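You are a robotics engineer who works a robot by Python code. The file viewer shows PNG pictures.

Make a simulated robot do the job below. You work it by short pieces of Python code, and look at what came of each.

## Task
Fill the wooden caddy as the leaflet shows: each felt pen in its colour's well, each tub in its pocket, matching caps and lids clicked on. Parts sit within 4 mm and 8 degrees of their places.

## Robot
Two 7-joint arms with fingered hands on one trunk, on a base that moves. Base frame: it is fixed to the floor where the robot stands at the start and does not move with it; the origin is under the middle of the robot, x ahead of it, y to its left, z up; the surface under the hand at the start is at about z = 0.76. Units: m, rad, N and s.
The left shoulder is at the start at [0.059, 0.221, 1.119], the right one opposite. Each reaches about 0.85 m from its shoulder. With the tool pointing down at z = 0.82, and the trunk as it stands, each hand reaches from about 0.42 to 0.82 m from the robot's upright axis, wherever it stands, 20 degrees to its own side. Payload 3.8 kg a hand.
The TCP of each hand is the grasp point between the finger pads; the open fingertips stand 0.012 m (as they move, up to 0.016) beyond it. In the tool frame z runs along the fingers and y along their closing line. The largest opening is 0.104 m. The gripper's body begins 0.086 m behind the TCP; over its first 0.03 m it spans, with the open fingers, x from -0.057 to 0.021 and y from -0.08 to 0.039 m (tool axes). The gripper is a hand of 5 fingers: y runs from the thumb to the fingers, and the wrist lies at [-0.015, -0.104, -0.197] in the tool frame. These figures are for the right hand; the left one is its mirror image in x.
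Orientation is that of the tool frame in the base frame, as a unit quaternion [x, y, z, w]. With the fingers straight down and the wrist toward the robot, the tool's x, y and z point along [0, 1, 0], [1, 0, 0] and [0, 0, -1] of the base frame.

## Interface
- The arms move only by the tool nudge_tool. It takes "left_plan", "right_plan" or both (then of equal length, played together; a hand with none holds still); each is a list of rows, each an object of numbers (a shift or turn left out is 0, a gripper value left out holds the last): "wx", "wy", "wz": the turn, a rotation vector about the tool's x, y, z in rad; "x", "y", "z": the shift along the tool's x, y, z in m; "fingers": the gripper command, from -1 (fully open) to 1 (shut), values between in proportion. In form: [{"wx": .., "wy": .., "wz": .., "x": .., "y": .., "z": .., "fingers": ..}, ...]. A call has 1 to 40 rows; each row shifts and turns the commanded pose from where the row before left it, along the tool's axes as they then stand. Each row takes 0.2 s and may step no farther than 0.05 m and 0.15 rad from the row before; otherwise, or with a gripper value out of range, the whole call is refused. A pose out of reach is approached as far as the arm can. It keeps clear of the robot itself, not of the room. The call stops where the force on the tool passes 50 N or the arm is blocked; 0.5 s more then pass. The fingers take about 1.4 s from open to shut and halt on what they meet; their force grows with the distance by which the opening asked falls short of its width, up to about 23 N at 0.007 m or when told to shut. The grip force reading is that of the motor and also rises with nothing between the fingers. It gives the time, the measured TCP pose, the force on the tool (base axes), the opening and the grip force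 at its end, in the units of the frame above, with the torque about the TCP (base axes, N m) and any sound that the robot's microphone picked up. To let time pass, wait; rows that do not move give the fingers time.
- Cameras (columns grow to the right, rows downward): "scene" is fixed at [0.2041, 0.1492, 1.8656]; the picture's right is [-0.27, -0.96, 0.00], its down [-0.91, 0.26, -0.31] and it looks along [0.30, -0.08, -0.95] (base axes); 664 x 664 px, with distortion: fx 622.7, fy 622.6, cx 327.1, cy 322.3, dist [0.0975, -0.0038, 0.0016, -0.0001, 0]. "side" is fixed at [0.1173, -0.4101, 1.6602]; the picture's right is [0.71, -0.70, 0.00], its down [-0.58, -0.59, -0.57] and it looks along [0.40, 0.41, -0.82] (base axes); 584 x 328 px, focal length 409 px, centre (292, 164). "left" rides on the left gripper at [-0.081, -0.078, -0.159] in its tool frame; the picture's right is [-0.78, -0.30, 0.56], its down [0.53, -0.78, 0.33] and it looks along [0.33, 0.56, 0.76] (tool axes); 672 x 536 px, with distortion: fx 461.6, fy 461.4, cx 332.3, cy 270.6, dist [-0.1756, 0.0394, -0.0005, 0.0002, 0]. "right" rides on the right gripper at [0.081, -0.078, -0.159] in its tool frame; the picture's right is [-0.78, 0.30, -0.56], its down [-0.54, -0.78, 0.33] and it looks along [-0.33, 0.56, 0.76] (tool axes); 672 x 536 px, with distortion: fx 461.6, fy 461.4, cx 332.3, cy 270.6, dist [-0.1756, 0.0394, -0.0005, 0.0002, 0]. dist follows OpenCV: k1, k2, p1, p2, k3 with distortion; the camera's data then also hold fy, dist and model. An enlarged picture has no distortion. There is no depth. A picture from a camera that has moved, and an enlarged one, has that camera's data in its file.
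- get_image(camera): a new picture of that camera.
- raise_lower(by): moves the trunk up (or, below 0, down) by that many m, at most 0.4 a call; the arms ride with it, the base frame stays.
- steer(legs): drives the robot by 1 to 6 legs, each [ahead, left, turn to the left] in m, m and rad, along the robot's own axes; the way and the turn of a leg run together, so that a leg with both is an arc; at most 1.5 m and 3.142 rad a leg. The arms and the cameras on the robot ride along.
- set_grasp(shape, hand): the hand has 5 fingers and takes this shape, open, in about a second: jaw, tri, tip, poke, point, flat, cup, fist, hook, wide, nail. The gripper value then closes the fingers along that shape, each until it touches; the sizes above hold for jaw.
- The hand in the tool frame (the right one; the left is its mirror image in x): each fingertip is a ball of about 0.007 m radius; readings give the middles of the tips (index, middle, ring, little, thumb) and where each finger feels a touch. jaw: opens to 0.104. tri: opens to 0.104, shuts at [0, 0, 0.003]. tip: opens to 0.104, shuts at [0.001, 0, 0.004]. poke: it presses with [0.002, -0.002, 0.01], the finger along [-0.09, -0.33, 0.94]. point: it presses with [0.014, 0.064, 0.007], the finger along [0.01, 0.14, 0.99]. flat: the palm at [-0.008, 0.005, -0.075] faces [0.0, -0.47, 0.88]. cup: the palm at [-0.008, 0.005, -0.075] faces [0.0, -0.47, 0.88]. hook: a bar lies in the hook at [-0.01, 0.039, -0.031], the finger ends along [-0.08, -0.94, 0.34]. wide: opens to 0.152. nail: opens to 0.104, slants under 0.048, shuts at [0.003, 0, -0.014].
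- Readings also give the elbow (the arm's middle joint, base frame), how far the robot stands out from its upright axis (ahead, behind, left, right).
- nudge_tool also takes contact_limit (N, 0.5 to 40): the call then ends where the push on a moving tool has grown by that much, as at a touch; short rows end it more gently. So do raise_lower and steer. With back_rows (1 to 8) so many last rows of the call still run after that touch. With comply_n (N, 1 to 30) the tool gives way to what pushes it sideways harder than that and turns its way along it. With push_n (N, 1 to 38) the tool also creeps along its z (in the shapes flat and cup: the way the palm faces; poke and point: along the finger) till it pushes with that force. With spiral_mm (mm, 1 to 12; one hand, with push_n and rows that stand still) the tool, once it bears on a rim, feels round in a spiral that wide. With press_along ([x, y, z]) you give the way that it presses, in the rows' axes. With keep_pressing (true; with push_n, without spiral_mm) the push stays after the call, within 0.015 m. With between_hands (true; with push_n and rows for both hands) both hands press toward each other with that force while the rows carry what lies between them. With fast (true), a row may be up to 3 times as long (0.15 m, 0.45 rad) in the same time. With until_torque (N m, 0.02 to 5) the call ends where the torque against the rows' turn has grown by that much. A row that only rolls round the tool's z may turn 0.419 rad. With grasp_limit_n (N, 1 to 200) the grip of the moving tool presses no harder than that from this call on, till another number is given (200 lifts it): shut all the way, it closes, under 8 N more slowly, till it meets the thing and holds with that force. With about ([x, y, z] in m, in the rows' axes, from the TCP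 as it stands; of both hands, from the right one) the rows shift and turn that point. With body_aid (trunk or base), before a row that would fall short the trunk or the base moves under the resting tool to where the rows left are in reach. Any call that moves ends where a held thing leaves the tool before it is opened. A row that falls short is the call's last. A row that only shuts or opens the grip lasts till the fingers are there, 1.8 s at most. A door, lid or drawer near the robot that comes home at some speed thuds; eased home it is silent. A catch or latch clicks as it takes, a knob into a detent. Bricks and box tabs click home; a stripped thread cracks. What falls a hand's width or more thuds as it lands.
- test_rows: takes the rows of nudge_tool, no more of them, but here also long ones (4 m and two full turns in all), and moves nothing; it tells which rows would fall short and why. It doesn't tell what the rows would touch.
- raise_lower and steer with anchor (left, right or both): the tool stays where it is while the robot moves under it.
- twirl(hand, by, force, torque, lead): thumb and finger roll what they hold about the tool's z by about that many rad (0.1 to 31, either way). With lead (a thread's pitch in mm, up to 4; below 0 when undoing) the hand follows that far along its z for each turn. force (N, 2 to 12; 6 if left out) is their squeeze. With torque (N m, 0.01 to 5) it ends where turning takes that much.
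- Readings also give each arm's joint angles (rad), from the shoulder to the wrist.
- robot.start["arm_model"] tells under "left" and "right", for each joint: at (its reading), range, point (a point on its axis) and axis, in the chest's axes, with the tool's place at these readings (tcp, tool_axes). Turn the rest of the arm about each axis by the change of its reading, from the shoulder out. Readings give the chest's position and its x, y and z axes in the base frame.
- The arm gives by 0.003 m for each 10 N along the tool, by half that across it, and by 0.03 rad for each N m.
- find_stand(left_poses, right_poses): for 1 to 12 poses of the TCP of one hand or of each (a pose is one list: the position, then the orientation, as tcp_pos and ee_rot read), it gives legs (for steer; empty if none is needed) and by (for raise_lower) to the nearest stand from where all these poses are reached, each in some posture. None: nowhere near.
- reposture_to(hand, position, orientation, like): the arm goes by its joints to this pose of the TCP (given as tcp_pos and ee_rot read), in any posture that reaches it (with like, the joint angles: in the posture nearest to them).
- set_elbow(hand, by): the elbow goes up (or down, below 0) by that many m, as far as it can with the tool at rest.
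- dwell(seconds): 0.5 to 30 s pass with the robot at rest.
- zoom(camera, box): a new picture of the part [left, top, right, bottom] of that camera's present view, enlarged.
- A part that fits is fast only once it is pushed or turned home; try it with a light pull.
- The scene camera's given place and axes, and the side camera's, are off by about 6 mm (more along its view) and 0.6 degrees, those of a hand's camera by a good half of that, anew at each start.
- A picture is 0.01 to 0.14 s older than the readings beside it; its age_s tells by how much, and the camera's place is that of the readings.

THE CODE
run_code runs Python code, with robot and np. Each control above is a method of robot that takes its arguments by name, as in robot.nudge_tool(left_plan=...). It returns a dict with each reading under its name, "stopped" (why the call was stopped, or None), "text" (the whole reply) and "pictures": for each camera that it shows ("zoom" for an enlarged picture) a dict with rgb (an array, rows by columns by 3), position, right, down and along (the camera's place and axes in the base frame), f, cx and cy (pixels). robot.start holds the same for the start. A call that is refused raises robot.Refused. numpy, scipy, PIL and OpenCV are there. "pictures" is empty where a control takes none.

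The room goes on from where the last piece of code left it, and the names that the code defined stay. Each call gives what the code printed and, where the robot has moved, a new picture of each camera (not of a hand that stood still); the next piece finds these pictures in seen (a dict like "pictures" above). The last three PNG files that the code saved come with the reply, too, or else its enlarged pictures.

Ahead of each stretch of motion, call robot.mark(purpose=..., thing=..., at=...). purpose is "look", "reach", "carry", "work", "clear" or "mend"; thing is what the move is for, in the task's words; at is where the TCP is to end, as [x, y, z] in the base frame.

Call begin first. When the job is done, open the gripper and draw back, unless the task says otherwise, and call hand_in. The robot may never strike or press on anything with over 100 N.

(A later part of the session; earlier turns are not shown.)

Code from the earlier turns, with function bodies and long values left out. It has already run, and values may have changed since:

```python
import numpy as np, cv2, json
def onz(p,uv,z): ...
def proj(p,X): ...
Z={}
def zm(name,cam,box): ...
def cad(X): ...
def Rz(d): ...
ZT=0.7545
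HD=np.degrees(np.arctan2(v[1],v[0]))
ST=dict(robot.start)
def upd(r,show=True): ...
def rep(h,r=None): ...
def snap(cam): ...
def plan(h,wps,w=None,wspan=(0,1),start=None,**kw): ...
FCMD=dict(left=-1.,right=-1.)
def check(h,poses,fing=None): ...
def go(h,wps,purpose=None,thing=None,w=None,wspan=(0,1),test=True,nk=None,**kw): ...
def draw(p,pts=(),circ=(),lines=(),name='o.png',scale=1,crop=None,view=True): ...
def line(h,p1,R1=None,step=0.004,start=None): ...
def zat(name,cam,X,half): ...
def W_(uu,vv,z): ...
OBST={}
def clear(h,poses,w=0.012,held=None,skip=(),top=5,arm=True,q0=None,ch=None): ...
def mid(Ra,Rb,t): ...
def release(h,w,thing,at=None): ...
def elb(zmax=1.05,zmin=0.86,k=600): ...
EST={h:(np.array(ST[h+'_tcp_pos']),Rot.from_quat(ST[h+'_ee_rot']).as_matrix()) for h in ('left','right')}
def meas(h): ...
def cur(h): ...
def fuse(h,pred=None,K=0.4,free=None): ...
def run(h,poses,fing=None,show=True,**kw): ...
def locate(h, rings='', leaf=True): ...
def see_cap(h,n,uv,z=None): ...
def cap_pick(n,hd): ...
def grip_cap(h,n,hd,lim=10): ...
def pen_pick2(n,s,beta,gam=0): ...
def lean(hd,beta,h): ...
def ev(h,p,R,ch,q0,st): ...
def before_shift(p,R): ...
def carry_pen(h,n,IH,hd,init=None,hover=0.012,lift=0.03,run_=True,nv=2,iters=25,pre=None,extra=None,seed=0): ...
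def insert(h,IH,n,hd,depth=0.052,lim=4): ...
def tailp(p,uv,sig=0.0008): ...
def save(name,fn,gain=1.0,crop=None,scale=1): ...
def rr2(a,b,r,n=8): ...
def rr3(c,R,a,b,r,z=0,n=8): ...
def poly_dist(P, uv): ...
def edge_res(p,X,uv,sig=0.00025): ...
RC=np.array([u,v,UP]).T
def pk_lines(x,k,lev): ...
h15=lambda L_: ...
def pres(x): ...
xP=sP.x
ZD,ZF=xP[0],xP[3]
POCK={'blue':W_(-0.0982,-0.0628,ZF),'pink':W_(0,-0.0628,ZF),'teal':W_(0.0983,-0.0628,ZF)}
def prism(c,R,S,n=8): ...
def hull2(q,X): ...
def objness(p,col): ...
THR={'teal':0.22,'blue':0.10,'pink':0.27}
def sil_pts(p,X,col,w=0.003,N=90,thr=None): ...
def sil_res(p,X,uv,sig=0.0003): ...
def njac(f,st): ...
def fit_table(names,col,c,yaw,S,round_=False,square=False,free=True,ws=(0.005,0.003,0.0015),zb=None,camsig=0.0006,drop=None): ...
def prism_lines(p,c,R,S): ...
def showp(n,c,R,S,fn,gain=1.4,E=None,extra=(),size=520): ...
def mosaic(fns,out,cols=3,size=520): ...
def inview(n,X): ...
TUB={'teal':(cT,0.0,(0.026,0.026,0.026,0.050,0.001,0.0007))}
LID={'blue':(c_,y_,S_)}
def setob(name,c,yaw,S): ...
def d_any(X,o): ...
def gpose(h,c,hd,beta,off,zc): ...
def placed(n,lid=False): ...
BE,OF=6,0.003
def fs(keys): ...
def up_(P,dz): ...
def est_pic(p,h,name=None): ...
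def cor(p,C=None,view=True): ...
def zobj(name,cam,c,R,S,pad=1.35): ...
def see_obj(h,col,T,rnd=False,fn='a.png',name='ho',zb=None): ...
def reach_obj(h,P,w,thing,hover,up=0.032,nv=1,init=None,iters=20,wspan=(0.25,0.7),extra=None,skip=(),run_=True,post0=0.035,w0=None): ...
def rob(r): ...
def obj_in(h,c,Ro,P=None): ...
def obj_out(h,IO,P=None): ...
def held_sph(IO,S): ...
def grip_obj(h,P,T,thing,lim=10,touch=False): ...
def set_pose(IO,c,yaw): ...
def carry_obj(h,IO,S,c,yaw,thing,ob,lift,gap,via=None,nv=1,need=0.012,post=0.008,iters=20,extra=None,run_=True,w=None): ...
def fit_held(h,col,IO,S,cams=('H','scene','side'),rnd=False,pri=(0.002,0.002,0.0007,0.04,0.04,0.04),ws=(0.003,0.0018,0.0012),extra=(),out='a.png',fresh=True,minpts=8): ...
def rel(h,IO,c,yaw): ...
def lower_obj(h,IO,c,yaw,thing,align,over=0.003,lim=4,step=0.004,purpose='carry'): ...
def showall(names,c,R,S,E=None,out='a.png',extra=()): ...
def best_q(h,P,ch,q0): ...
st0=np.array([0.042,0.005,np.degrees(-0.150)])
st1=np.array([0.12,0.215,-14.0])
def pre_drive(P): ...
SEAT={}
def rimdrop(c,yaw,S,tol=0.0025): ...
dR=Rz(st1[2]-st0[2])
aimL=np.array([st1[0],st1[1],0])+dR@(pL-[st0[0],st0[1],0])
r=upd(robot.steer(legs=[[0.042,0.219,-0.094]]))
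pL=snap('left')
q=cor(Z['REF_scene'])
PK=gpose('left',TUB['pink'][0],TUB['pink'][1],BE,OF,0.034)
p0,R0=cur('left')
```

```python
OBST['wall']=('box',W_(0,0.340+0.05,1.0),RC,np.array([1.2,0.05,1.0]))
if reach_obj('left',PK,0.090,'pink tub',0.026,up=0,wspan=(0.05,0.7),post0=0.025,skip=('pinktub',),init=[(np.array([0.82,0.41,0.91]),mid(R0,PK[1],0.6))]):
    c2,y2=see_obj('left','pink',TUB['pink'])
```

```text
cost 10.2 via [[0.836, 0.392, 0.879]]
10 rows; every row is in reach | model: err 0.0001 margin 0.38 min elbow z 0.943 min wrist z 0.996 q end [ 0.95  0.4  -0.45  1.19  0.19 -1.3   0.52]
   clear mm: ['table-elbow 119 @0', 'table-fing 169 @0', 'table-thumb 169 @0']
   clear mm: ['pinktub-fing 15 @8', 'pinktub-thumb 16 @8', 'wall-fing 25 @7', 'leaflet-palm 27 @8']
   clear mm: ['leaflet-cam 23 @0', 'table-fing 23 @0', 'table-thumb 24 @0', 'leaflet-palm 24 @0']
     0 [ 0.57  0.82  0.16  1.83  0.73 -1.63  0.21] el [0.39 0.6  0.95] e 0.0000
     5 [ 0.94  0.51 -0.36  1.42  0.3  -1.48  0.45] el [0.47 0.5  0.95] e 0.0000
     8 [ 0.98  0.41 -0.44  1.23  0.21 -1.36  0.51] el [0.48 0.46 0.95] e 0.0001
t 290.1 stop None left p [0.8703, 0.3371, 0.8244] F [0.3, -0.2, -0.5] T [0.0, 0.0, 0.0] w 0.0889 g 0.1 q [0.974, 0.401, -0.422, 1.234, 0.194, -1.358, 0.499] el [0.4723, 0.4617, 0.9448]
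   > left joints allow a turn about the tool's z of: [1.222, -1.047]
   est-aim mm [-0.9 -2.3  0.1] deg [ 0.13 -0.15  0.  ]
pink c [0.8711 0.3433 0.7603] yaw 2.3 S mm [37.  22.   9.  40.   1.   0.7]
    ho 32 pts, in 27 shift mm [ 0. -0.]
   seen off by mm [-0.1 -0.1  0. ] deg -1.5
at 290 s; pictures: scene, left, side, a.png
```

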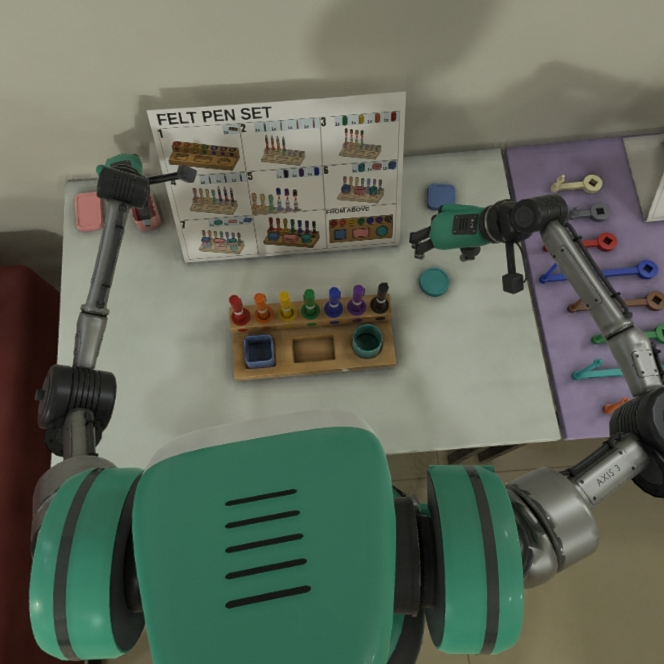

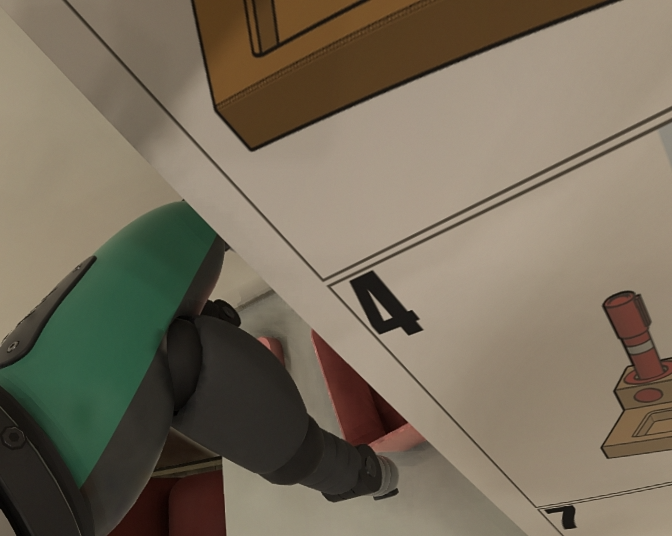

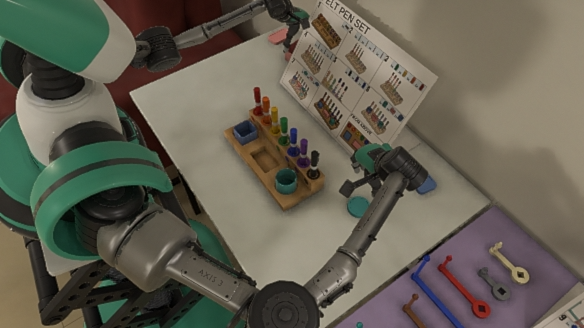

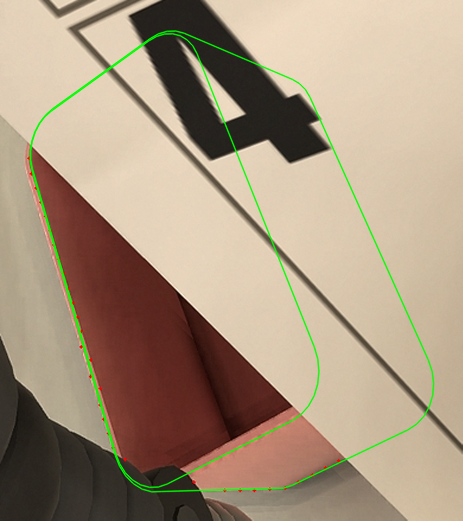

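```python
S=TUB['pink'][2]
IO,r=grip_obj('left',PK,TUB['pink'],'pink tub'); print(IO[0])
p0,R0=cur('left'); Pp=set_pose(IO,POCK['pink'],HD-90)
via=[(np.array([0.72,0.36,0.875]),mid(R0,Pp[1],0.15)),(np.array([0.53,0.28,0.90]),mid(R0,Pp[1],0.6)),(W_(-0.04,-0.085,0.875),mid(R0,Pp[1],0.95))]
carry_obj('left',IO,S,POCK['pink'],HD-90,'pink tub','pinktub',0.02,0.022,via=via,need=0.025,post=0.025,run_=False,iters=25)
```

```text
t 291.6 stop None left p [0.8701, 0.3411, 0.7985] F [0.6, 0.1, 0.3] T [0.02, 0.01, 0.03] w 0.0889 g 0.1 q [0.942, 0.396, -0.424, 1.199, 0.183, -1.297, 0.508] el [0.4689, 0.4617, 0.9411]
   > left joints allow a turn about the tool's z of: [1.222, -1.047]
   est-aim mm [-0.6  0.5  0.1] deg [ 0.08 -0.09 -0.04]
t 293.1 stop None left p [0.8714, 0.3415, 0.7986] F [0.5, 0.0, -0.8] T [-0.01, 0.02, 0.01] w 0.0696 g 10.0 q [0.944, 0.398, -0.424, 1.196, 0.183, -1.295, 0.506] el [0.4689, 0.4617, 0.9411]
   > left_mean force: [0.14, 0.0, 0.03]
   > left_touch: [[-0.0091, 0.0364, 0.0038], [0.0091, 0.0387, 0.0043], -, -, [0.0002, -0.037, 0.0028]]
   > right_mean force: [0.01, -0.08, 0.05]
   > left joints allow a turn about the tool's z of: [1.222, -1.047]
   tips [[-0.0093, 0.0419, 0.004], [0.0093, 0.0424, 0.0046], [0.0246, -0.007, -0.0605], [0.0361, -0.0076, -0.0659], [0.0003, -0.042, 0.003]]
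[-0.0011  0.0005  0.0382]
   cost 35.6 via [[0.768, 0.335, 0.894], [0.528, 0.264, 0.9], [0.487, 0.123, 0.884]]
22 rows; every row is in reach | model: err 0.0000 margin 0.17 min elbow z 0.874 min wrist z 1.007 q end [ 0.59  0.39 -0.73  2.07  0.88 -1.45 -0.52]
   clear mm: ['deck-HELD 7 @18', 'penG-curl 10 @17', 'penB-curl 16 @18', 'block-HELD 20 @17', 'tealtub-fing 22 @18', 'penG-palm 22 @18']
     0 [ 0.96  0.4  -0.42  1.21  0.19 -1.33  0.5 ] el [0.47 0.46 0.94] e 0.0000
     5 [ 0.72  0.6  -0.26  1.9   0.57 -1.69  0.25] el [0.43 0.53 0.92] e 0.0000
     10 [ 0.45  0.66 -0.07  2.25  1.02 -1.74 -0.03] el [0.37 0.56 0.9 ] e 0.0000
     15 [ 0.55  0.53 -0.38  2.34  1.11 -1.75 -0.22] el [0.39 0.52 0.89] e 0.0000
     20 [ 0.63  0.38 -0.71  2.1   0.9  -1.5  -0.49] el [0.4  0.47 0.88] e 0.0000
at 293 s; pictures: scene, left, side
```

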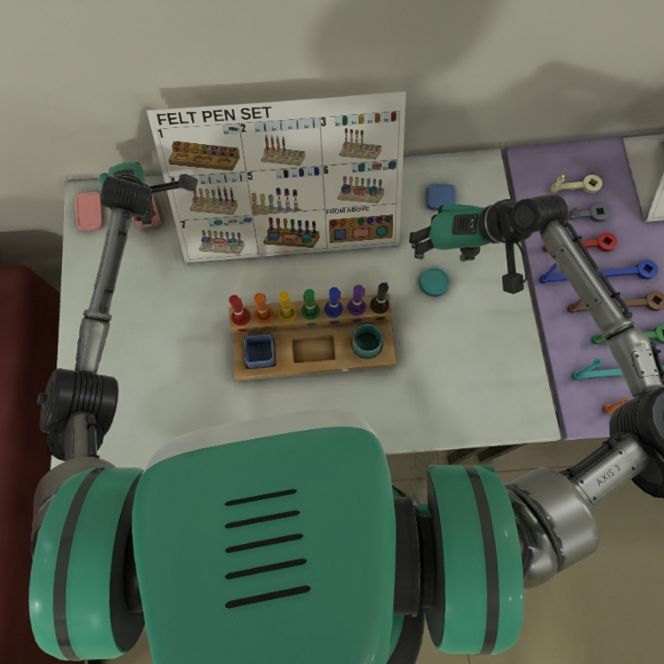

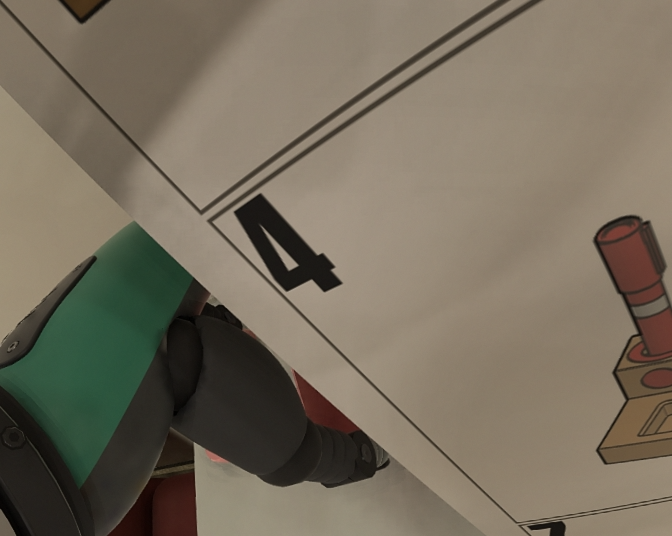

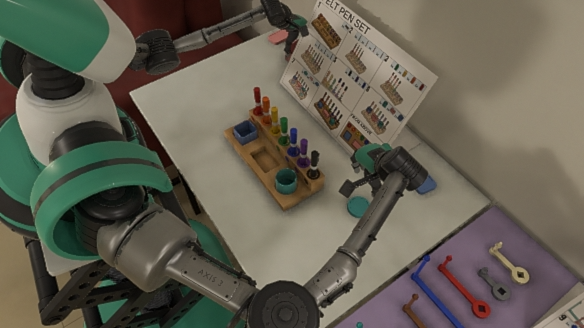

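```python
if carry_obj('left',IO,S,POCK['pink'],HD-90,'pink tub','pinktub',0.02,0.022,via=via,need=0.025,post=0.025,iters=25):
    locate('left','BPK')
    IO=fit_held('left','pink',IO,S,extra=[pk_lines(xP,1,'o')]); rel('left',IO,POCK['pink'],HD-90)
```

```text
cost 35.6 via [[0.768, 0.335, 0.894], [0.528, 0.264, 0.9], [0.487, 0.123, 0.884]]
22 rows; every row is in reach | model: err 0.0000 margin 0.17 min elbow z 0.874 min wrist z 1.007 q end [ 0.59  0.39 -0.73  2.07  0.88 -1.45 -0.52]
   clear mm: ['deck-HELD 7 @18', 'penG-curl 10 @17', 'penB-curl 16 @18', 'block-HELD 20 @17', 'tealtub-fing 22 @18', 'penG-palm 22 @18']
     0 [ 0.96  0.4  -0.42  1.21  0.19 -1.33  0.5 ] el [0.47 0.46 0.94] e 0.0000
     5 [ 0.72  0.6  -0.26  1.9   0.57 -1.69  0.25] el [0.43 0.53 0.92] e 0.0000
     10 [ 0.45  0.66 -0.07  2.25  1.02 -1.74 -0.03] el [0.37 0.56 0.9 ] e 0.0000
     15 [ 0.55  0.53 -0.38  2.34  1.11 -1.75 -0.22] el [0.39 0.52 0.89] e 0.0000
     20 [ 0.63  0.38 -0.71  2.1   0.9  -1.5  -0.49] el [0.4  0.47 0.88] e 0.0000
t 297.7 stop None left p [0.5037, 0.0929, 0.8341] F [0.2, 0.5, -0.5] T [0.05, -0.01, -0.02] w 0.0695 g 10.2 q [0.658, 0.407, -0.735, 2.103, 0.93, -1.477, -0.459] el [0.4113, 0.4703, 0.8863]
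   > left_touch: [[-0.0087, 0.0366, 0.0036], [0.0097, 0.0375, 0.0038], -, -, [0.0002, -0.037, 0.0033]]
   > left joints allow a turn about the tool's z of: [3.142, -2.094]
   est-aim mm [-1.2 -0.   2.1] deg [-0.05  0.17 -0.05]
left [ 2.3 -1.5 -6.5] [ 0.08 -0.17  0.22] +- [0.4 0.3 0.4]
right [ 1.9 -1.2 -2.8] [-0.39 -0.49  0.21] +- [0.4 0.4 0.5]
n 506 median mm 0.08 bad [('tG', 'side', 1.8), ('lB', 'right', 1.7), ('tP', 'scene', 1.3), ('tY', 'left', 1.5), ('lT', 'right', 1.9), ('L32', 'right', 1.9)] tool []
view corr max mm 1.0
table z 0.7604 well top 0.8172 HD -9.45
   located with 0 leaf pts ['P'] rings; TCP-reading mm [ 0.4 -0.1  0.4]
   held fit: shift mm [-1.7  0.3  0.4] deg [-1.  -1.1 -0.2] [('f_H', 19, 10, [-0.0, -0.0]), ('f_scene', 8, 2, [-0.1, 0.0]), ('f_side', 10, 6, [-0.1, 0.0])]
   rel. to place: u,v,z mm [ 0.8 -2.3 25.5] tilt u,v, yaw deg [ 1.1 -0.9 -0.2]
at 298 s; pictures: scene, left, side, a.png
```

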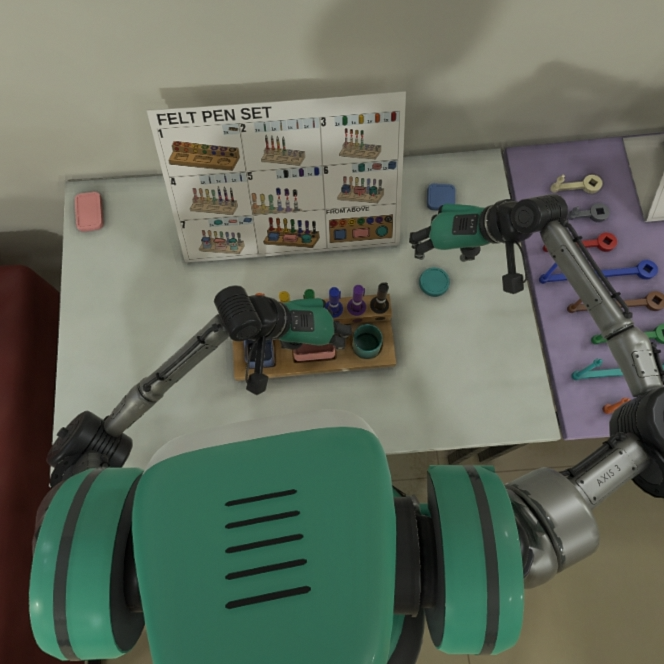

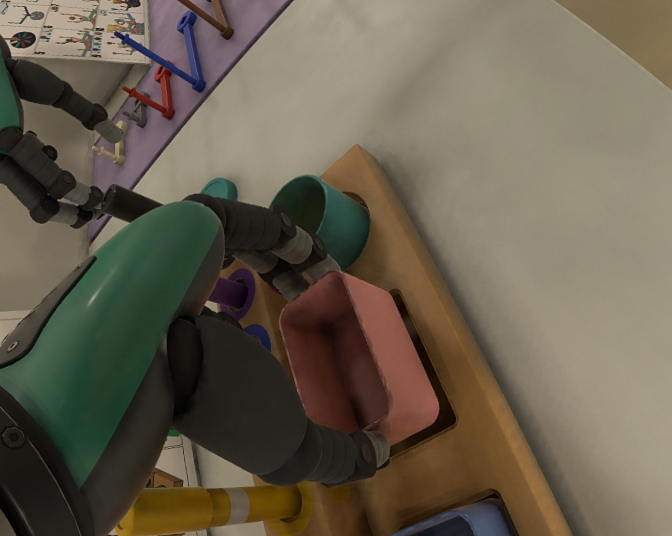

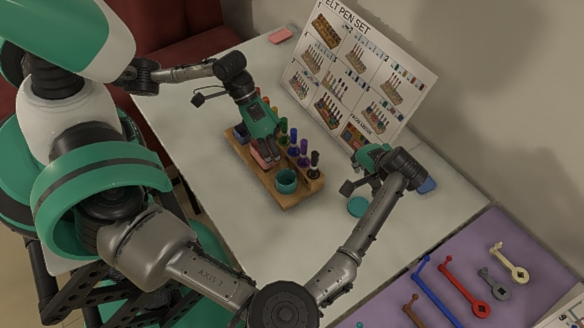

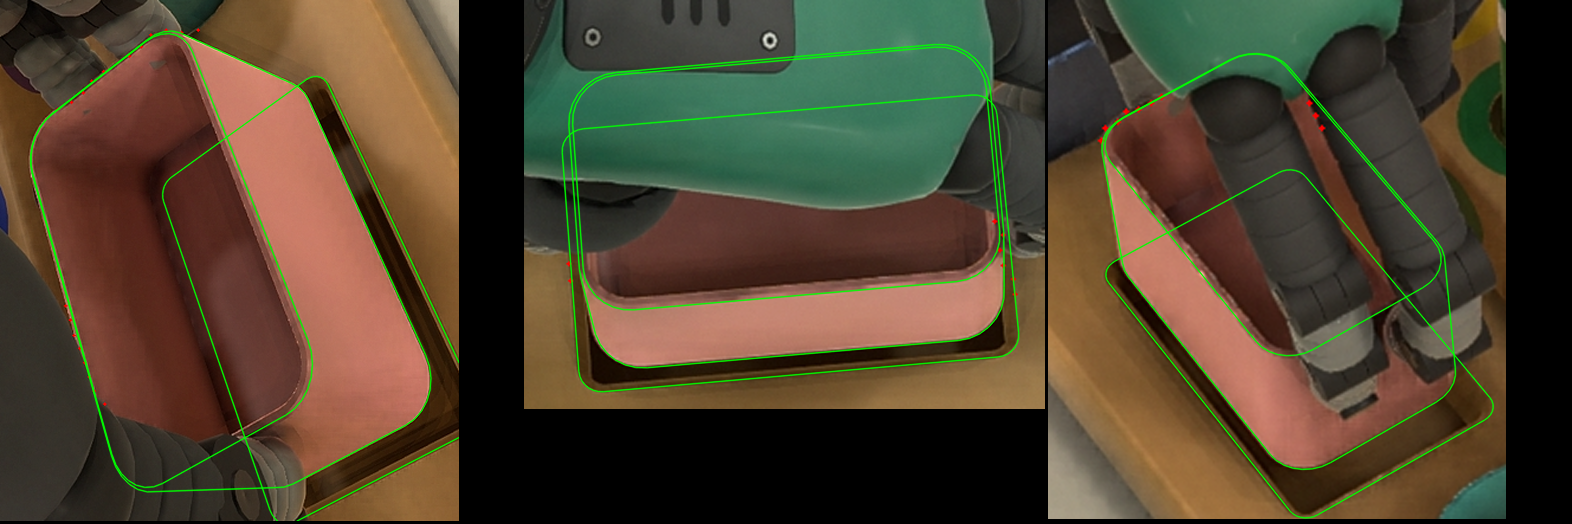

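```python
def objness(p,col):
    k='_ob2'+col
    if k not in p:
        im=cv2.GaussianBlur(p['rgb'].astype(np.float32),(0,0),0.8)+4; l=np.log(im); R_,G_,B_=l[...,0],l[...,1],l[...,2]
        p[k]={'teal':(G_+B_)/2-R_,'blue':B_-R_,'pink':R_-G_-0.9*np.maximum(0,G_-B_-0.28)}[col].astype(np.float32)
    return p[k]
THR['pink']=0.25
IO=fit_held('left','pink',IO,S,extra=[pk_lines(xP,1,'o')],fresh=False); rel('left',IO,POCK['pink'],HD-90)
```

```text
held fit: shift mm [0.  0.2 0.6] deg [ 0.3  0.5 -0.1] [('f_H', 71, 64, [-0.0, 0.0]), ('f_scene', 41, 37, [-0.0, -0.2]), ('f_side', 52, 48, [-0.0, 0.2])]
   rel. to place: u,v,z mm [ 0.5 -2.5 26.1] tilt u,v, yaw deg [ 0.6 -0.7 -0.3]
at 298 s; pictures: a.png
```

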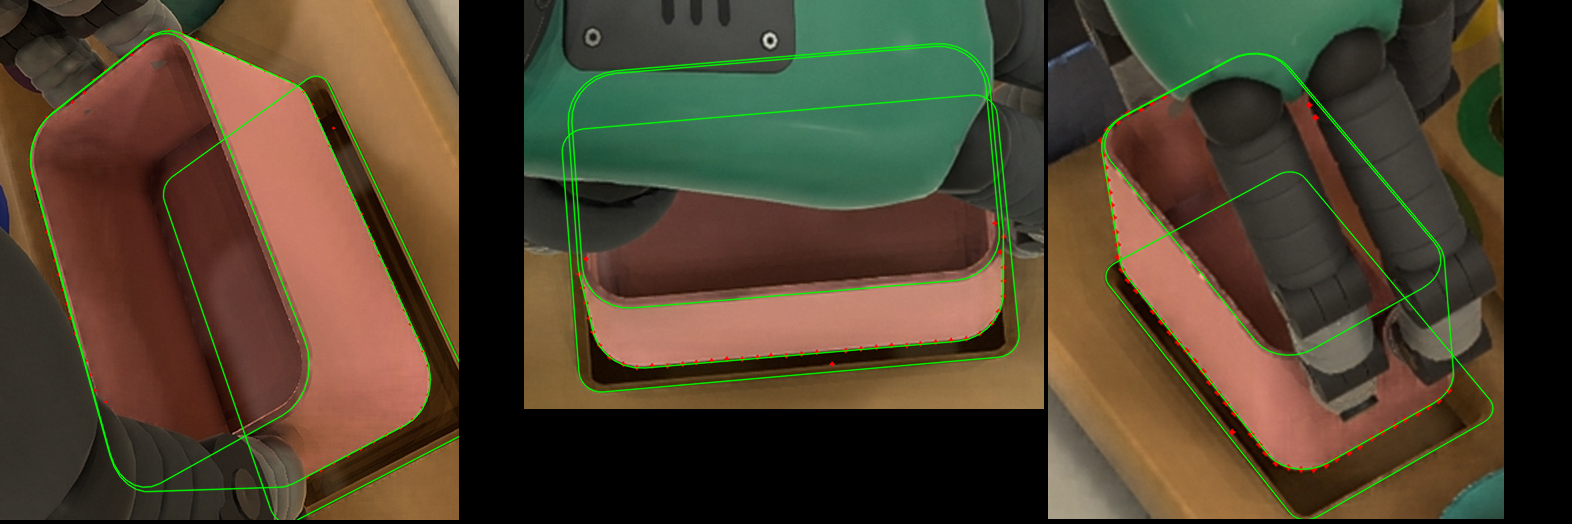

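```python
P=set_pose(IO,POCK['pink']-[0,0,0.004],HD-90); ps=line('left',P[0],P[1],0.005)
if check('left',ps) and clear('left',ps,w=0.074)>0.002:
    r=lower_obj('left',IO,POCK['pink'],HD-90,'pink tub',0.018,over=0.004)
    c_,R_=obj_out('left',IO)
    for cam in ('left','scene','side'): zobj('f_'+cam,cam,c_,R_,S)
    showall(['f_left','f_scene','f_side'],POCK['pink'],Rz(HD-90),S)
```

```text
7 rows; every row is in reach | model: err 0.0000 margin 0.42 min elbow z 0.880 min wrist z 1.003 q end [ 0.62  0.41 -0.76  2.05  0.9  -1.42 -0.5 ]
   clear mm: ['deck-fing 3 @6', 'deck-thumb 4 @6', 'penG-curl 8 @6', 'penG-palm 9 @6', 'penB-curl 11 @6']
t 300.2 stop stopped in row 9 (left hand): the force on the tool changed by as much as was asked; the commanded pose now lies on the row's line, as far along as the tool got left p [0.5076, 0.0925, 0.8082] F [-0.8, -0.1, 1.5] T [-0.03, 0.05, 0.0] w 0.0696 g 9.7 q [0.628, 0.415, -0.756, 2.058, 0.911, -1.424, -0.499] el [0.4012, 0.4741, 0.8798]
   > left_touch: [[-0.0091, 0.037, 0.0048], [0.0088, 0.0372, 0.0027], -, -, [-0.0015, -0.0371, 0.0027]]
   > left joints allow a turn about the tool's z of: [3.142, -2.094]
   > stopped in row 9 (left hand): the force on the tool changed by as much as was asked; the commanded pose now lies on the row's line, as far along as the tool got
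   est-aim mm [0.3 0.1 3.8] deg [-0.15 -0.05 -0.11]
   rel. to place: u,v,z mm [-0.   0.3 -0.2] tilt u,v, yaw deg [ 0.1 -0.1 -0.1]
at 300 s; pictures: scene, left, side, a.png
```

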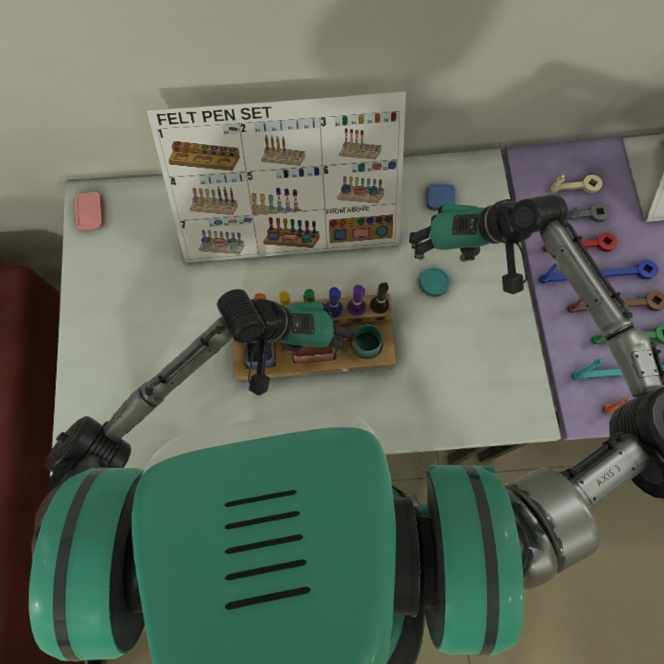

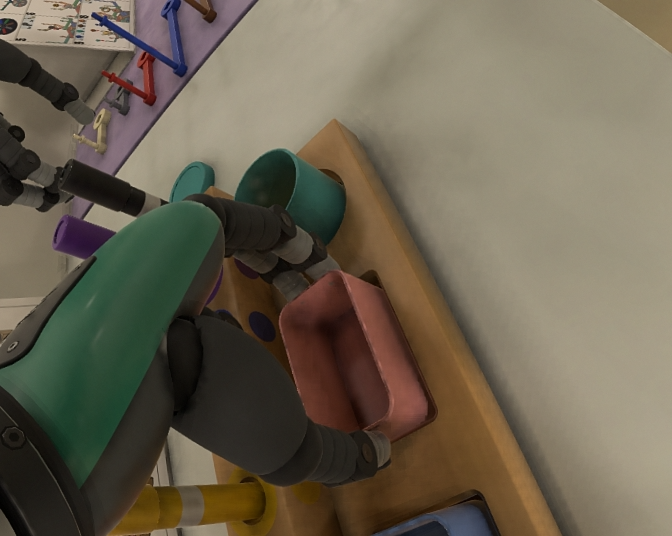

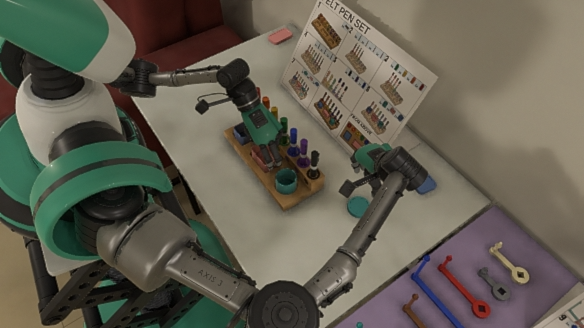

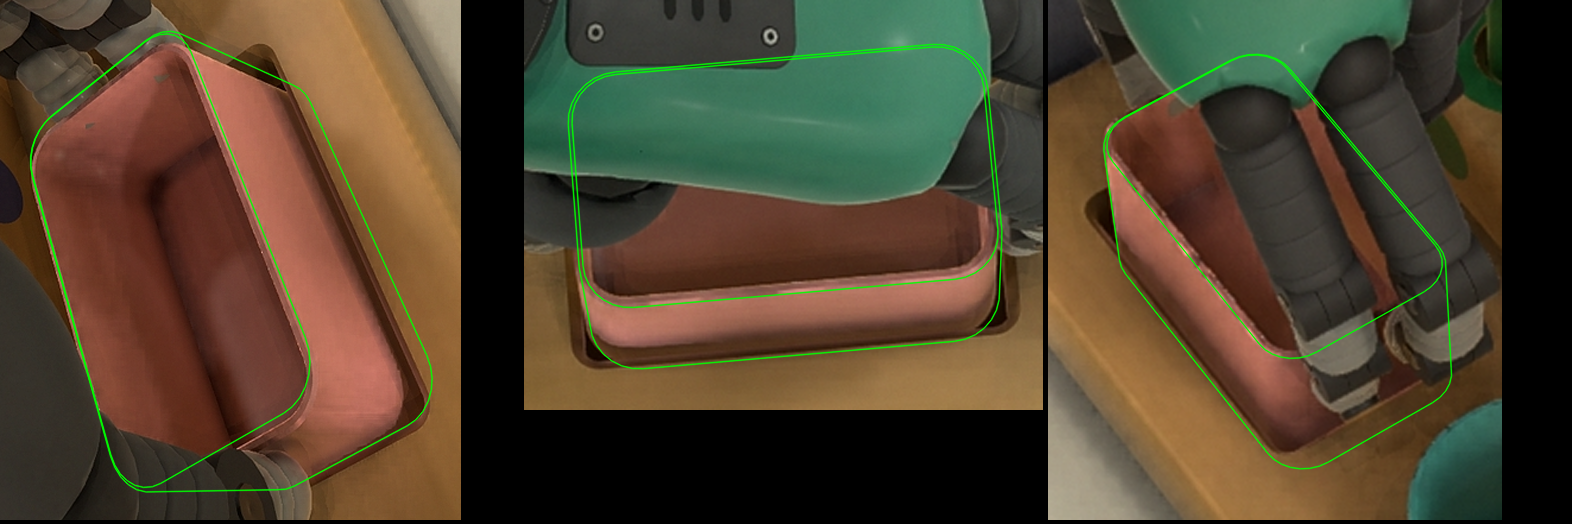

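```python
release('left',0.084,'pink tub'); setob('pinktub',POCK['pink'],HD-90,TUB['pink'][2])
PKL=gpose('left',LID['pink'][0],LID['pink'][1],BE,OF,0.0085+0.009*np.sin(np.radians(BE))); print(PKL[0])
p0,R0=cur('left')
init=[(W_(-0.08,-0.085,0.87),mid(R0,PKL[1],0.1)),(np.array([0.58,0.33,0.87]),mid(R0,PKL[1],0.5)),(np.array([0.78,0.43,0.85]),mid(R0,PKL[1],0.9))]
if reach_obj('left',PKL,0.094,'pink lid',0.022,up=0.026,wspan=(0.4,0.8),post0=0.02,skip=('pinklid',),init=init,iters=25,extra=elb(1.06,0.92)):
    c2,y2=see_obj('left','pink',LID['pink'])
```

```text
opened 0.0822 None None
[0.9001 0.4472 0.7737]
   cost 35.8 via [[0.514, 0.212, 0.895], [0.557, 0.305, 0.861], [0.712, 0.382, 0.827]]
22 rows; every row is in reach | model: err 0.0000 margin 0.20 min elbow z 0.884 min wrist z 0.971 q end [ 0.96  0.54 -0.36  0.98  0.46 -1.05  0.12]
   clear mm: ['pinktub-fing 4 @0', 'pinktub-thumb 4 @0', 'penG-curl 8 @0']
   clear mm: ['wall-fing 12 @11', 'pinklid-fing 15 @12', 'pinklid-thumb 15 @12', 'table-fing 21 @12']
   clear mm: ['table-fing -1 @0', 'table-thumb -0 @0', 'wall-fing 12 @0', 'wall-palm 36 @0']
     0 [ 0.65  0.41 -0.75  2.07  0.92 -1.45 -0.48] el [0.41 0.47 0.88] e 0.0000
     5 [ 0.6   0.68 -0.39  2.31  1.18 -1.74 -0.25] el [0.4  0.55 0.92] e 0.0000
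     10 [ 0.49  0.82 -0.24  2.07  1.03 -1.66 -0.11] el [0.38 0.59 0.93] e 0.0000
     15 [ 0.81  0.69 -0.32  1.46  0.72 -1.47 -0.03] el [0.44 0.55 0.95] e 0.0000
     20 [ 0.98  0.56 -0.35  1.03  0.46 -1.11  0.12] el [0.47 0.51 0.96] e 0.0000
t 306.8 stop None left p [0.8999, 0.4523, 0.7958] F [0.0, 0.5, -0.4] T [0.0, -0.04, -0.01] w 0.0925 g 0.0 q [0.977, 0.571, -0.356, 1.026, 0.475, -1.11, 0.127] el [0.4712, 0.5099, 0.9619]
   > left joints allow a turn about the tool's z of: [0.698, -1.222]
   est-aim mm [-0.2  5.1  0.1] deg [0.02 0.26 0.36]
pink c [0.8995 0.4498 0.7603] yaw -5.3 S mm [39.7 24.7 11.7 11.4  0.7  1. ]
    ho 86 pts, in 86 shift mm [0. 0.]
   seen off by mm [-0.9 -0.8  0. ] deg -0.0
at 307 s; pictures: scene, left, side, a.png
```

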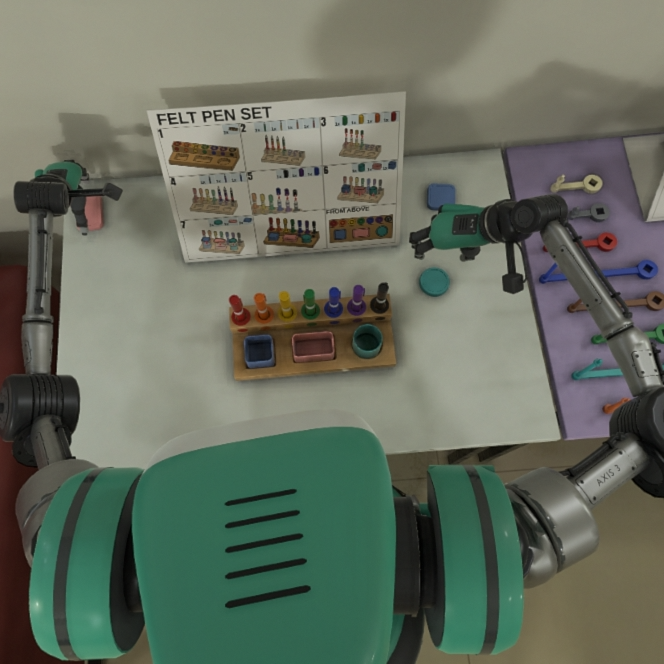

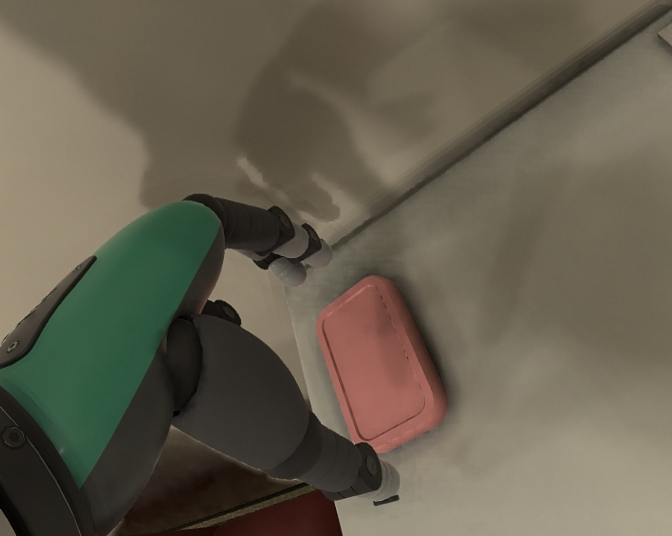

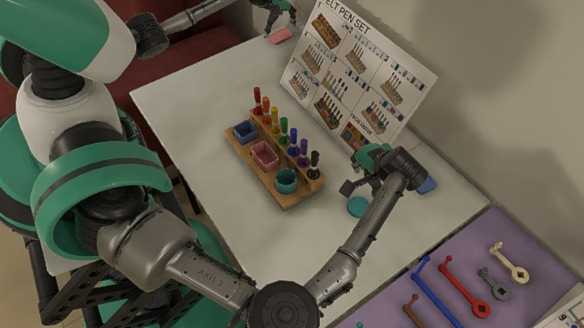

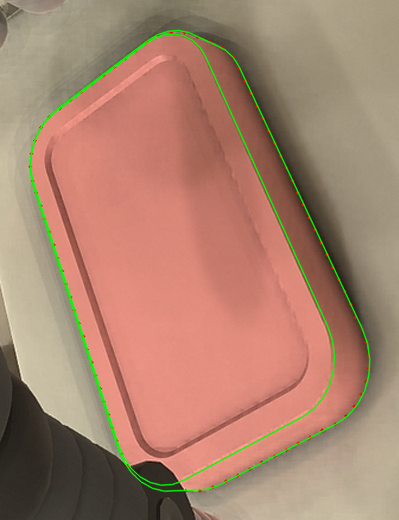

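```python
PLID=(c2,y2,LID['pink'][2])
n='pink'; S_=TUB[n][2]; nm=[]
for cam in ('scene','side'): zobj('T_%s_%s'%(n,cam),cam,POCK[n],Rz(HD-90),S_); nm.append('T_%s_%s'%(n,cam))
c_,y_,_,E=fit_table(nm,n,POCK[n],HD-90,S_,free=False,ws=(0.0025,0.0015),zb=ZF,drop=rimdrop(POCK[n],HD-90,S_),camsig=0.0004)
SEAT[n]=(c_,y_); print('   rel',((cad(c_)-cad(POCK[n]))*1000).round(1)); showall(nm,c_,Rz(y_),S_,E,out='b.png')
locate('right','K')
c2,y2=see_obj('right','teal',LID['teal'],True)
for hd in (50,66,75):
    for be in (6,8):
        print(hd,be,end=''); clear('right',[gpose('right',placed('teal',True),hd,be,0,0.0096)],w=0.066,skip=('tealtub',),arm=False,top=4)
```

```text
pink c [0.5088 0.0927 0.7714] yaw -99.5 S mm [37.  22.   9.  40.   1.   0.7]
    T_pink_scene 57 pts, in 57 shift mm [ 0.1 -0.1]
    T_pink_side 42 pts, in 42 shift mm [-0.1 -0.1]
   rel [-0.9  0.7  0. ]
left [ 2.3 -1.4 -6.5] [ 0.09 -0.17  0.23] +- [0.4 0.3 0.4]
right [ 1.9 -1.  -2.8] [-0.39 -0.49  0.23] +- [0.4 0.4 0.4]
n 524 median mm 0.08 bad [('tG', 'side', 1.8), ('lB', 'right', 1.7), ('tP', 'scene', 1.3), ('tY', 'left', 1.5), ('lT', 'right', 1.9), ('L32', 'right', 1.9)] tool []
view corr max mm 1.0
table z 0.7605 well top 0.8173 HD -9.47
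   located with 17 leaf pts ['K'] rings; TCP-reading mm [ 1.2 -0.8  0.2]
teal c [ 0.5844 -0.1676  0.7603] yaw -0.5 S mm [28.7 28.7 28.7 11.4  0.7  1. ]
    ho 90 pts, in 90 shift mm [-0.  0.]
   seen off by mm [-0.6 -0.3  0. ] deg -0.5
50 6   clear mm: ['penP-curl 3 @0', 'block-fing 7 @0', 'penP-palm 10 @0', 'penK-curl 13 @0']
50 8   clear mm: ['penP-curl 5 @0', 'block-fing 7 @0', 'penP-palm 12 @0', 'penK-curl 15 @0']
66 6   clear mm: ['penP-curl 3 @0', 'penP-palm 10 @0', 'pinktub-fing 14 @0', 'penK-curl 14 @0']
66 8   clear mm: ['penP-curl 5 @0', 'penP-palm 13 @0', 'pinktub-fing 14 @0', 'block-fing 16 @0']
75 6   clear mm: ['penP-curl 5 @0', 'penP-palm 11 @0', 'pinktub-fing 14 @0', 'penK-curl 16 @0']
75 8   clear mm: ['penP-curl 7 @0', 'pinktub-fing 14 @0', 'penP-palm 15 @0', 'penK-curl 18 @0']
at 307 s; pictures: b.png, a.png
```

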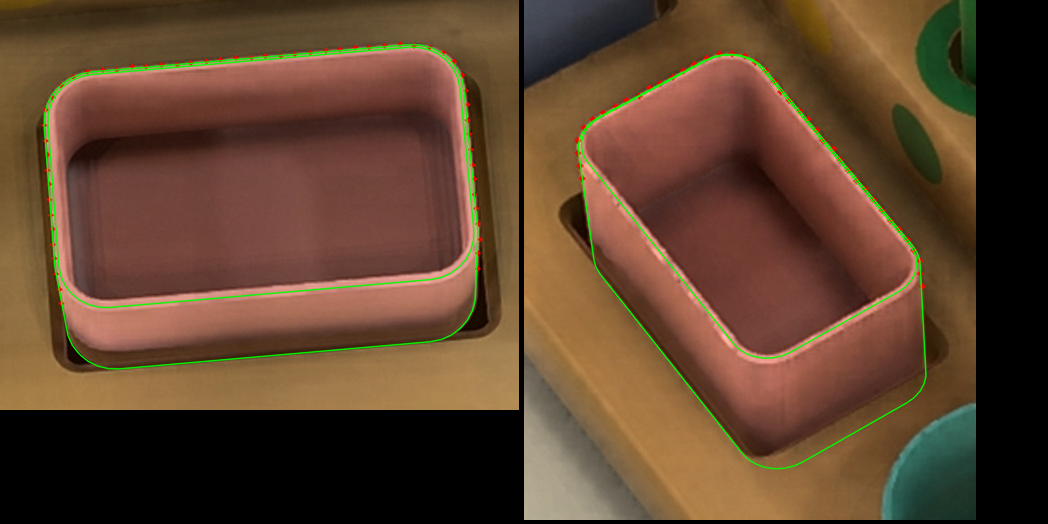

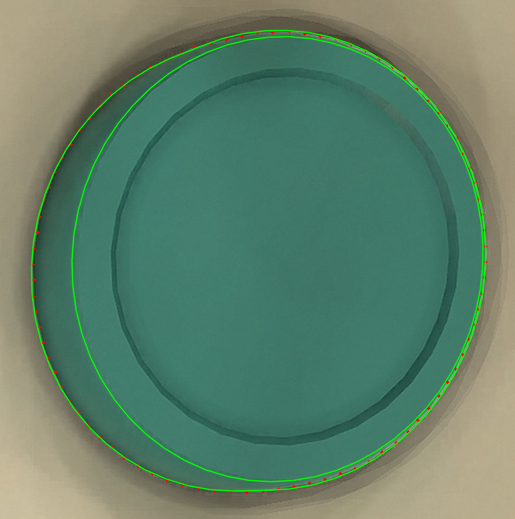

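```python
LID['teal']=(0.5*(c2+LID['teal'][0]),0.0,LID['teal'][2]); S=LID['teal'][2]
PK=gpose('right',LID['teal'][0],70,8,0,0.0085+0.009*np.sin(np.radians(8))); print(PK[0])
for hd in (75,80,86):
    Pp=gpose('right',placed('teal',True),hd,8,0,0.0098); print(hd,end=''); clear('right',[Pp],w=0.066,skip=('tealtub',),arm=False,top=4)
    ps,_=plan('right',[PK,up_(PK,0.08),up_(Pp,0.03),Pp]); check('right',ps)
def touch_down(h,P,thing,w=None,hover=0.008,over=0.005,lim=2.0):
    robot.mark(purpose='reach',thing=thing,at=[round(float(x),4) for x in P[0]])
    if np.linalg.norm(cur(h)[0]-P[0])>0.035:
        go(h,[up_(P,hover+0.012),up_(P,hover)],w=w,wspan=(0,0.7),test=False); ps=[]
    else: ps=line(h,P[0]+[0,0,hover],P[1],0.005)
    ps+=line(h,P[0]-[0,0,over],P[1],0.002,start=up_(P,hover))
    return run(h,ps,contact_limit=lim)
ps,_=plan('right',[up_(PK,0.02),PK]); clear('right',ps,w=0.072,skip=('table',))
r=touch_down('right',PK,'teal lid',w=0.072); print(cur('right')[0]); print(ST['right_fingertips'])
c2,y2=see_obj('right','teal',LID['teal'],True)
```

```text
[ 0.5842 -0.1673  0.774 ]
75   clear mm: ['penP-curl 7 @0', 'pinktub-fing 14 @0', 'penP-palm 15 @0', 'penK-curl 18 @0']
13 rows; every row is in reach | model: err 0.0000 margin 0.33 min elbow z 1.047 min wrist z 0.983 q end [ 1.27  1.18 -1.36  2.16  1.61 -0.88 -0.76]
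80   clear mm: ['penP-curl 8 @0', 'pinktub-fing 14 @0', 'penP-palm 17 @0', 'penK-curl 19 @0']
13 rows; every row is in reach | model: err 0.0000 margin 0.36 min elbow z 1.047 min wrist z 0.983 q end [ 1.27  1.17 -1.35  2.13  1.68 -0.93 -0.88]
86   clear mm: ['penP-curl 11 @0', 'pinktub-fing 15 @0', 'penP-palm 19 @0', 'penK-curl 21 @0']
13 rows; every row is in reach | model: err 0.0000 margin 0.40 min elbow z 1.047 min wrist z 0.983 q end [ 1.27  1.14 -1.34  2.09  1.75 -0.98 -1.02]
   clear mm: ['teallid-fing 6 @4', 'teallid-thumb 7 @4', 'teallid-curl 33 @4', 'block-fing 55 @3', 'leaflet-fing 63 @4']
t 308.2 stop None right p [0.5836, -0.1664, 0.7839] F [0.0, -0.4, 0.0] T [0.0, 0.01, 0.01] w 0.0725 g 0.0 q [1.211, 1.075, -1.253, 1.515, 1.911, -1.021, -1.307] el [0.2122, -0.2856, 1.04]
   > right joints allow a turn about the tool's z of: [0.698, -2.094]
   est-aim mm [-0.3  0.5  1. ] deg [0.02 0.1  0.01]
t 309.9 stop stopped in row 6 (right hand): the force on the tool changed by as much as was asked; the commanded pose now lies on the row's line, as far along as the tool got right p [0.582, -0.1657, 0.7728] F [0.0, -0.3, 1.1] T [0.04, 0.03, 0.03] w 0.0721 g 0.0 q [1.189, 1.07, -1.251, 1.506, 1.911, -1.0, -1.33] el [0.211, -0.2857, 1.0396]
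   > right_touch: [[0.0138, 0.0459, 0.0124], -, -, -, -]
   > right joints allow a turn about the tool's z of: [0.698, -2.094]
   > stopped in row 6 (right hand): the force on the tool changed by as much as was asked; the commanded pose now lies on the row's line, as far along as the tool got
   est-aim mm [-1.1  0.8  3.8] deg [-0.03 -0.19  0.01]
[ 0.5831 -0.1665  0.7728]
[[0.0088, 0.0432, 0.0047], [-0.0076, 0.0432, 0.0042], [-0.025, -0.0074, -0.0556], [-0.0364, -0.0078, -0.0621], [-0.0002, -0.0438, 0.0031]]
teal c [ 0.5836 -0.1682  0.7603] yaw -0.7 S mm [28.7 28.7 28.7 11.4  0.7  1. ]
    ho 79 pts, in 76 shift mm [-0.  0.]
   seen off by mm [-1.1 -0.8  0. ] deg -0.7
at 310 s; pictures: scene, right, side, a.png
```

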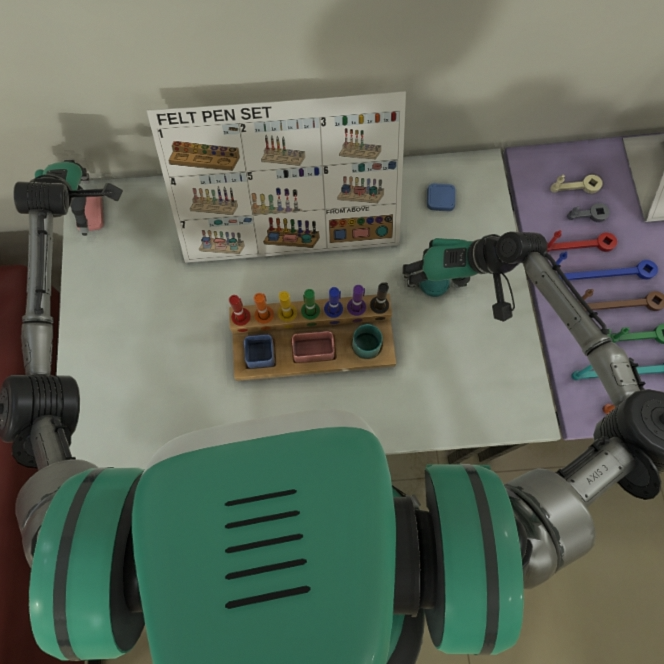

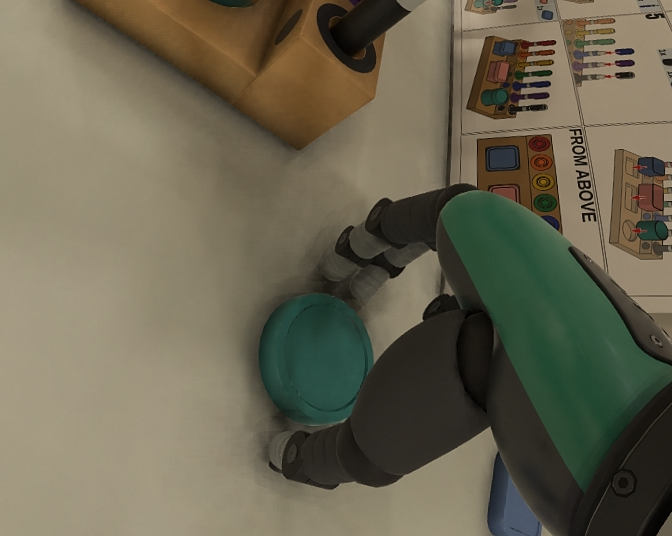

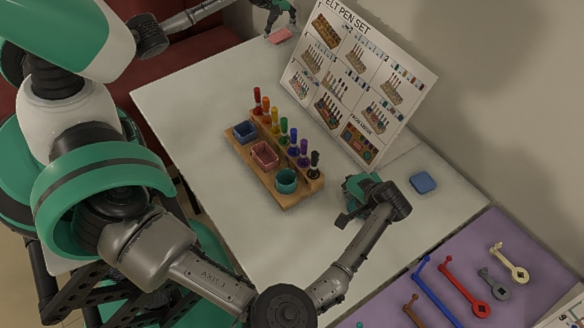

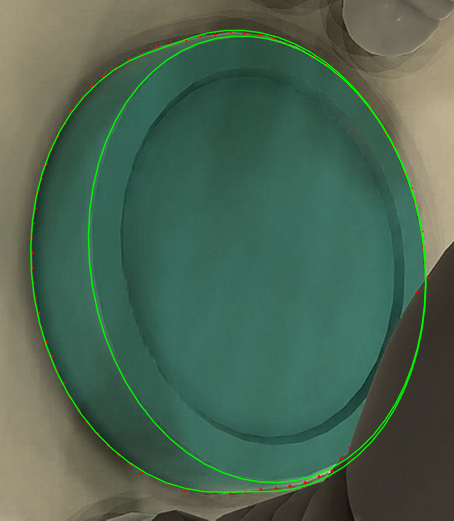

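```python
def grip_flat(h,thing,lim=10,push=3):
    robot.mark(purpose='reach',thing=thing,at=[round(float(x),4) for x in cur(h)[0]])
    r=upd(robot.nudge_tool(**{h+'_plan':[{},{},dict(fingers=1.0)]},push_n=push,grasp_limit_n=lim)); FCMD[h]=1.0
    fuse(h,None,0.4,cur(h)[1][:,2]); rep(h); print('   tips',ST[h+'_fingertips']); return r
r=grip_flat('right','teal lid')
locate('right','K')
c2,y2=see_obj('right','teal',LID['teal'],True); IO=obj_in('right',c2,Rz(0)); print(IO[0],cur('right')[0])
for t_ in ST['right_touch']:
    if t_: print(((cur('right')[0]+cur('right')[1]@np.array(t_))-c2).round(4))
```

```text
t 311.8 stop None right p [0.5836, -0.1657, 0.7729] F [0.3, 0.7, 2.7] T [0.15, -0.03, -0.02] w 0.0557 g 0.1 q [1.187, 1.068, -1.25, 1.503, 1.913, -0.998, -1.332] el [0.212, -0.2844, 1.0368]
   > left_mean force: [0.04, -0.06, -0.1]
   > right_mean force: [0.38, 0.83, 2.75]
   > right_touch: [[0.0136, 0.037, 0.0126], -, -, -, -]
   > right joints allow a turn about the tool's z of: [0.698, -2.094]
   tips [[0.0091, 0.0344, 0.0038], [-0.008, 0.032, 0.0038], [-0.025, -0.0074, -0.0556], [-0.0364, -0.0078, -0.0621], [0.0, -0.0383, 0.0026]]
left [ 2.3 -1.5 -6.6] [ 0.09 -0.17  0.24] +- [0.4 0.3 0.4]
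right [ 2.  -1.  -2.9] [-0.4  -0.5   0.24] +- [0.3 0.4 0.4]
n 533 median mm 0.08 bad [('tG', 'side', 1.8), ('lB', 'right', 1.7), ('tP', 'scene', 1.3), ('tY', 'left', 1.5), ('lT', 'right', 1.8), ('L32', 'right', 1.9)] tool []
view corr max mm 1.0
table z 0.7605 well top 0.8173 HD -9.47
   located with 8 leaf pts ['K'] rings; TCP-reading mm [ 0.7 -0.4  0.5]
teal c [ 0.5838 -0.169   0.7603] yaw -1.0 S mm [28.7 28.7 28.7 11.4  0.7  1. ]
    ho 62 pts, in 61 shift mm [-0.  0.]
   seen off by mm [-0.9 -1.5  0. ] deg -1.0
[ 0.0013 -0.003   0.013 ] [ 0.5843 -0.1661  0.7734]
[ 0.0024  0.0417 -0.0012]
at 312 s; pictures: scene, right, side, a.png
```

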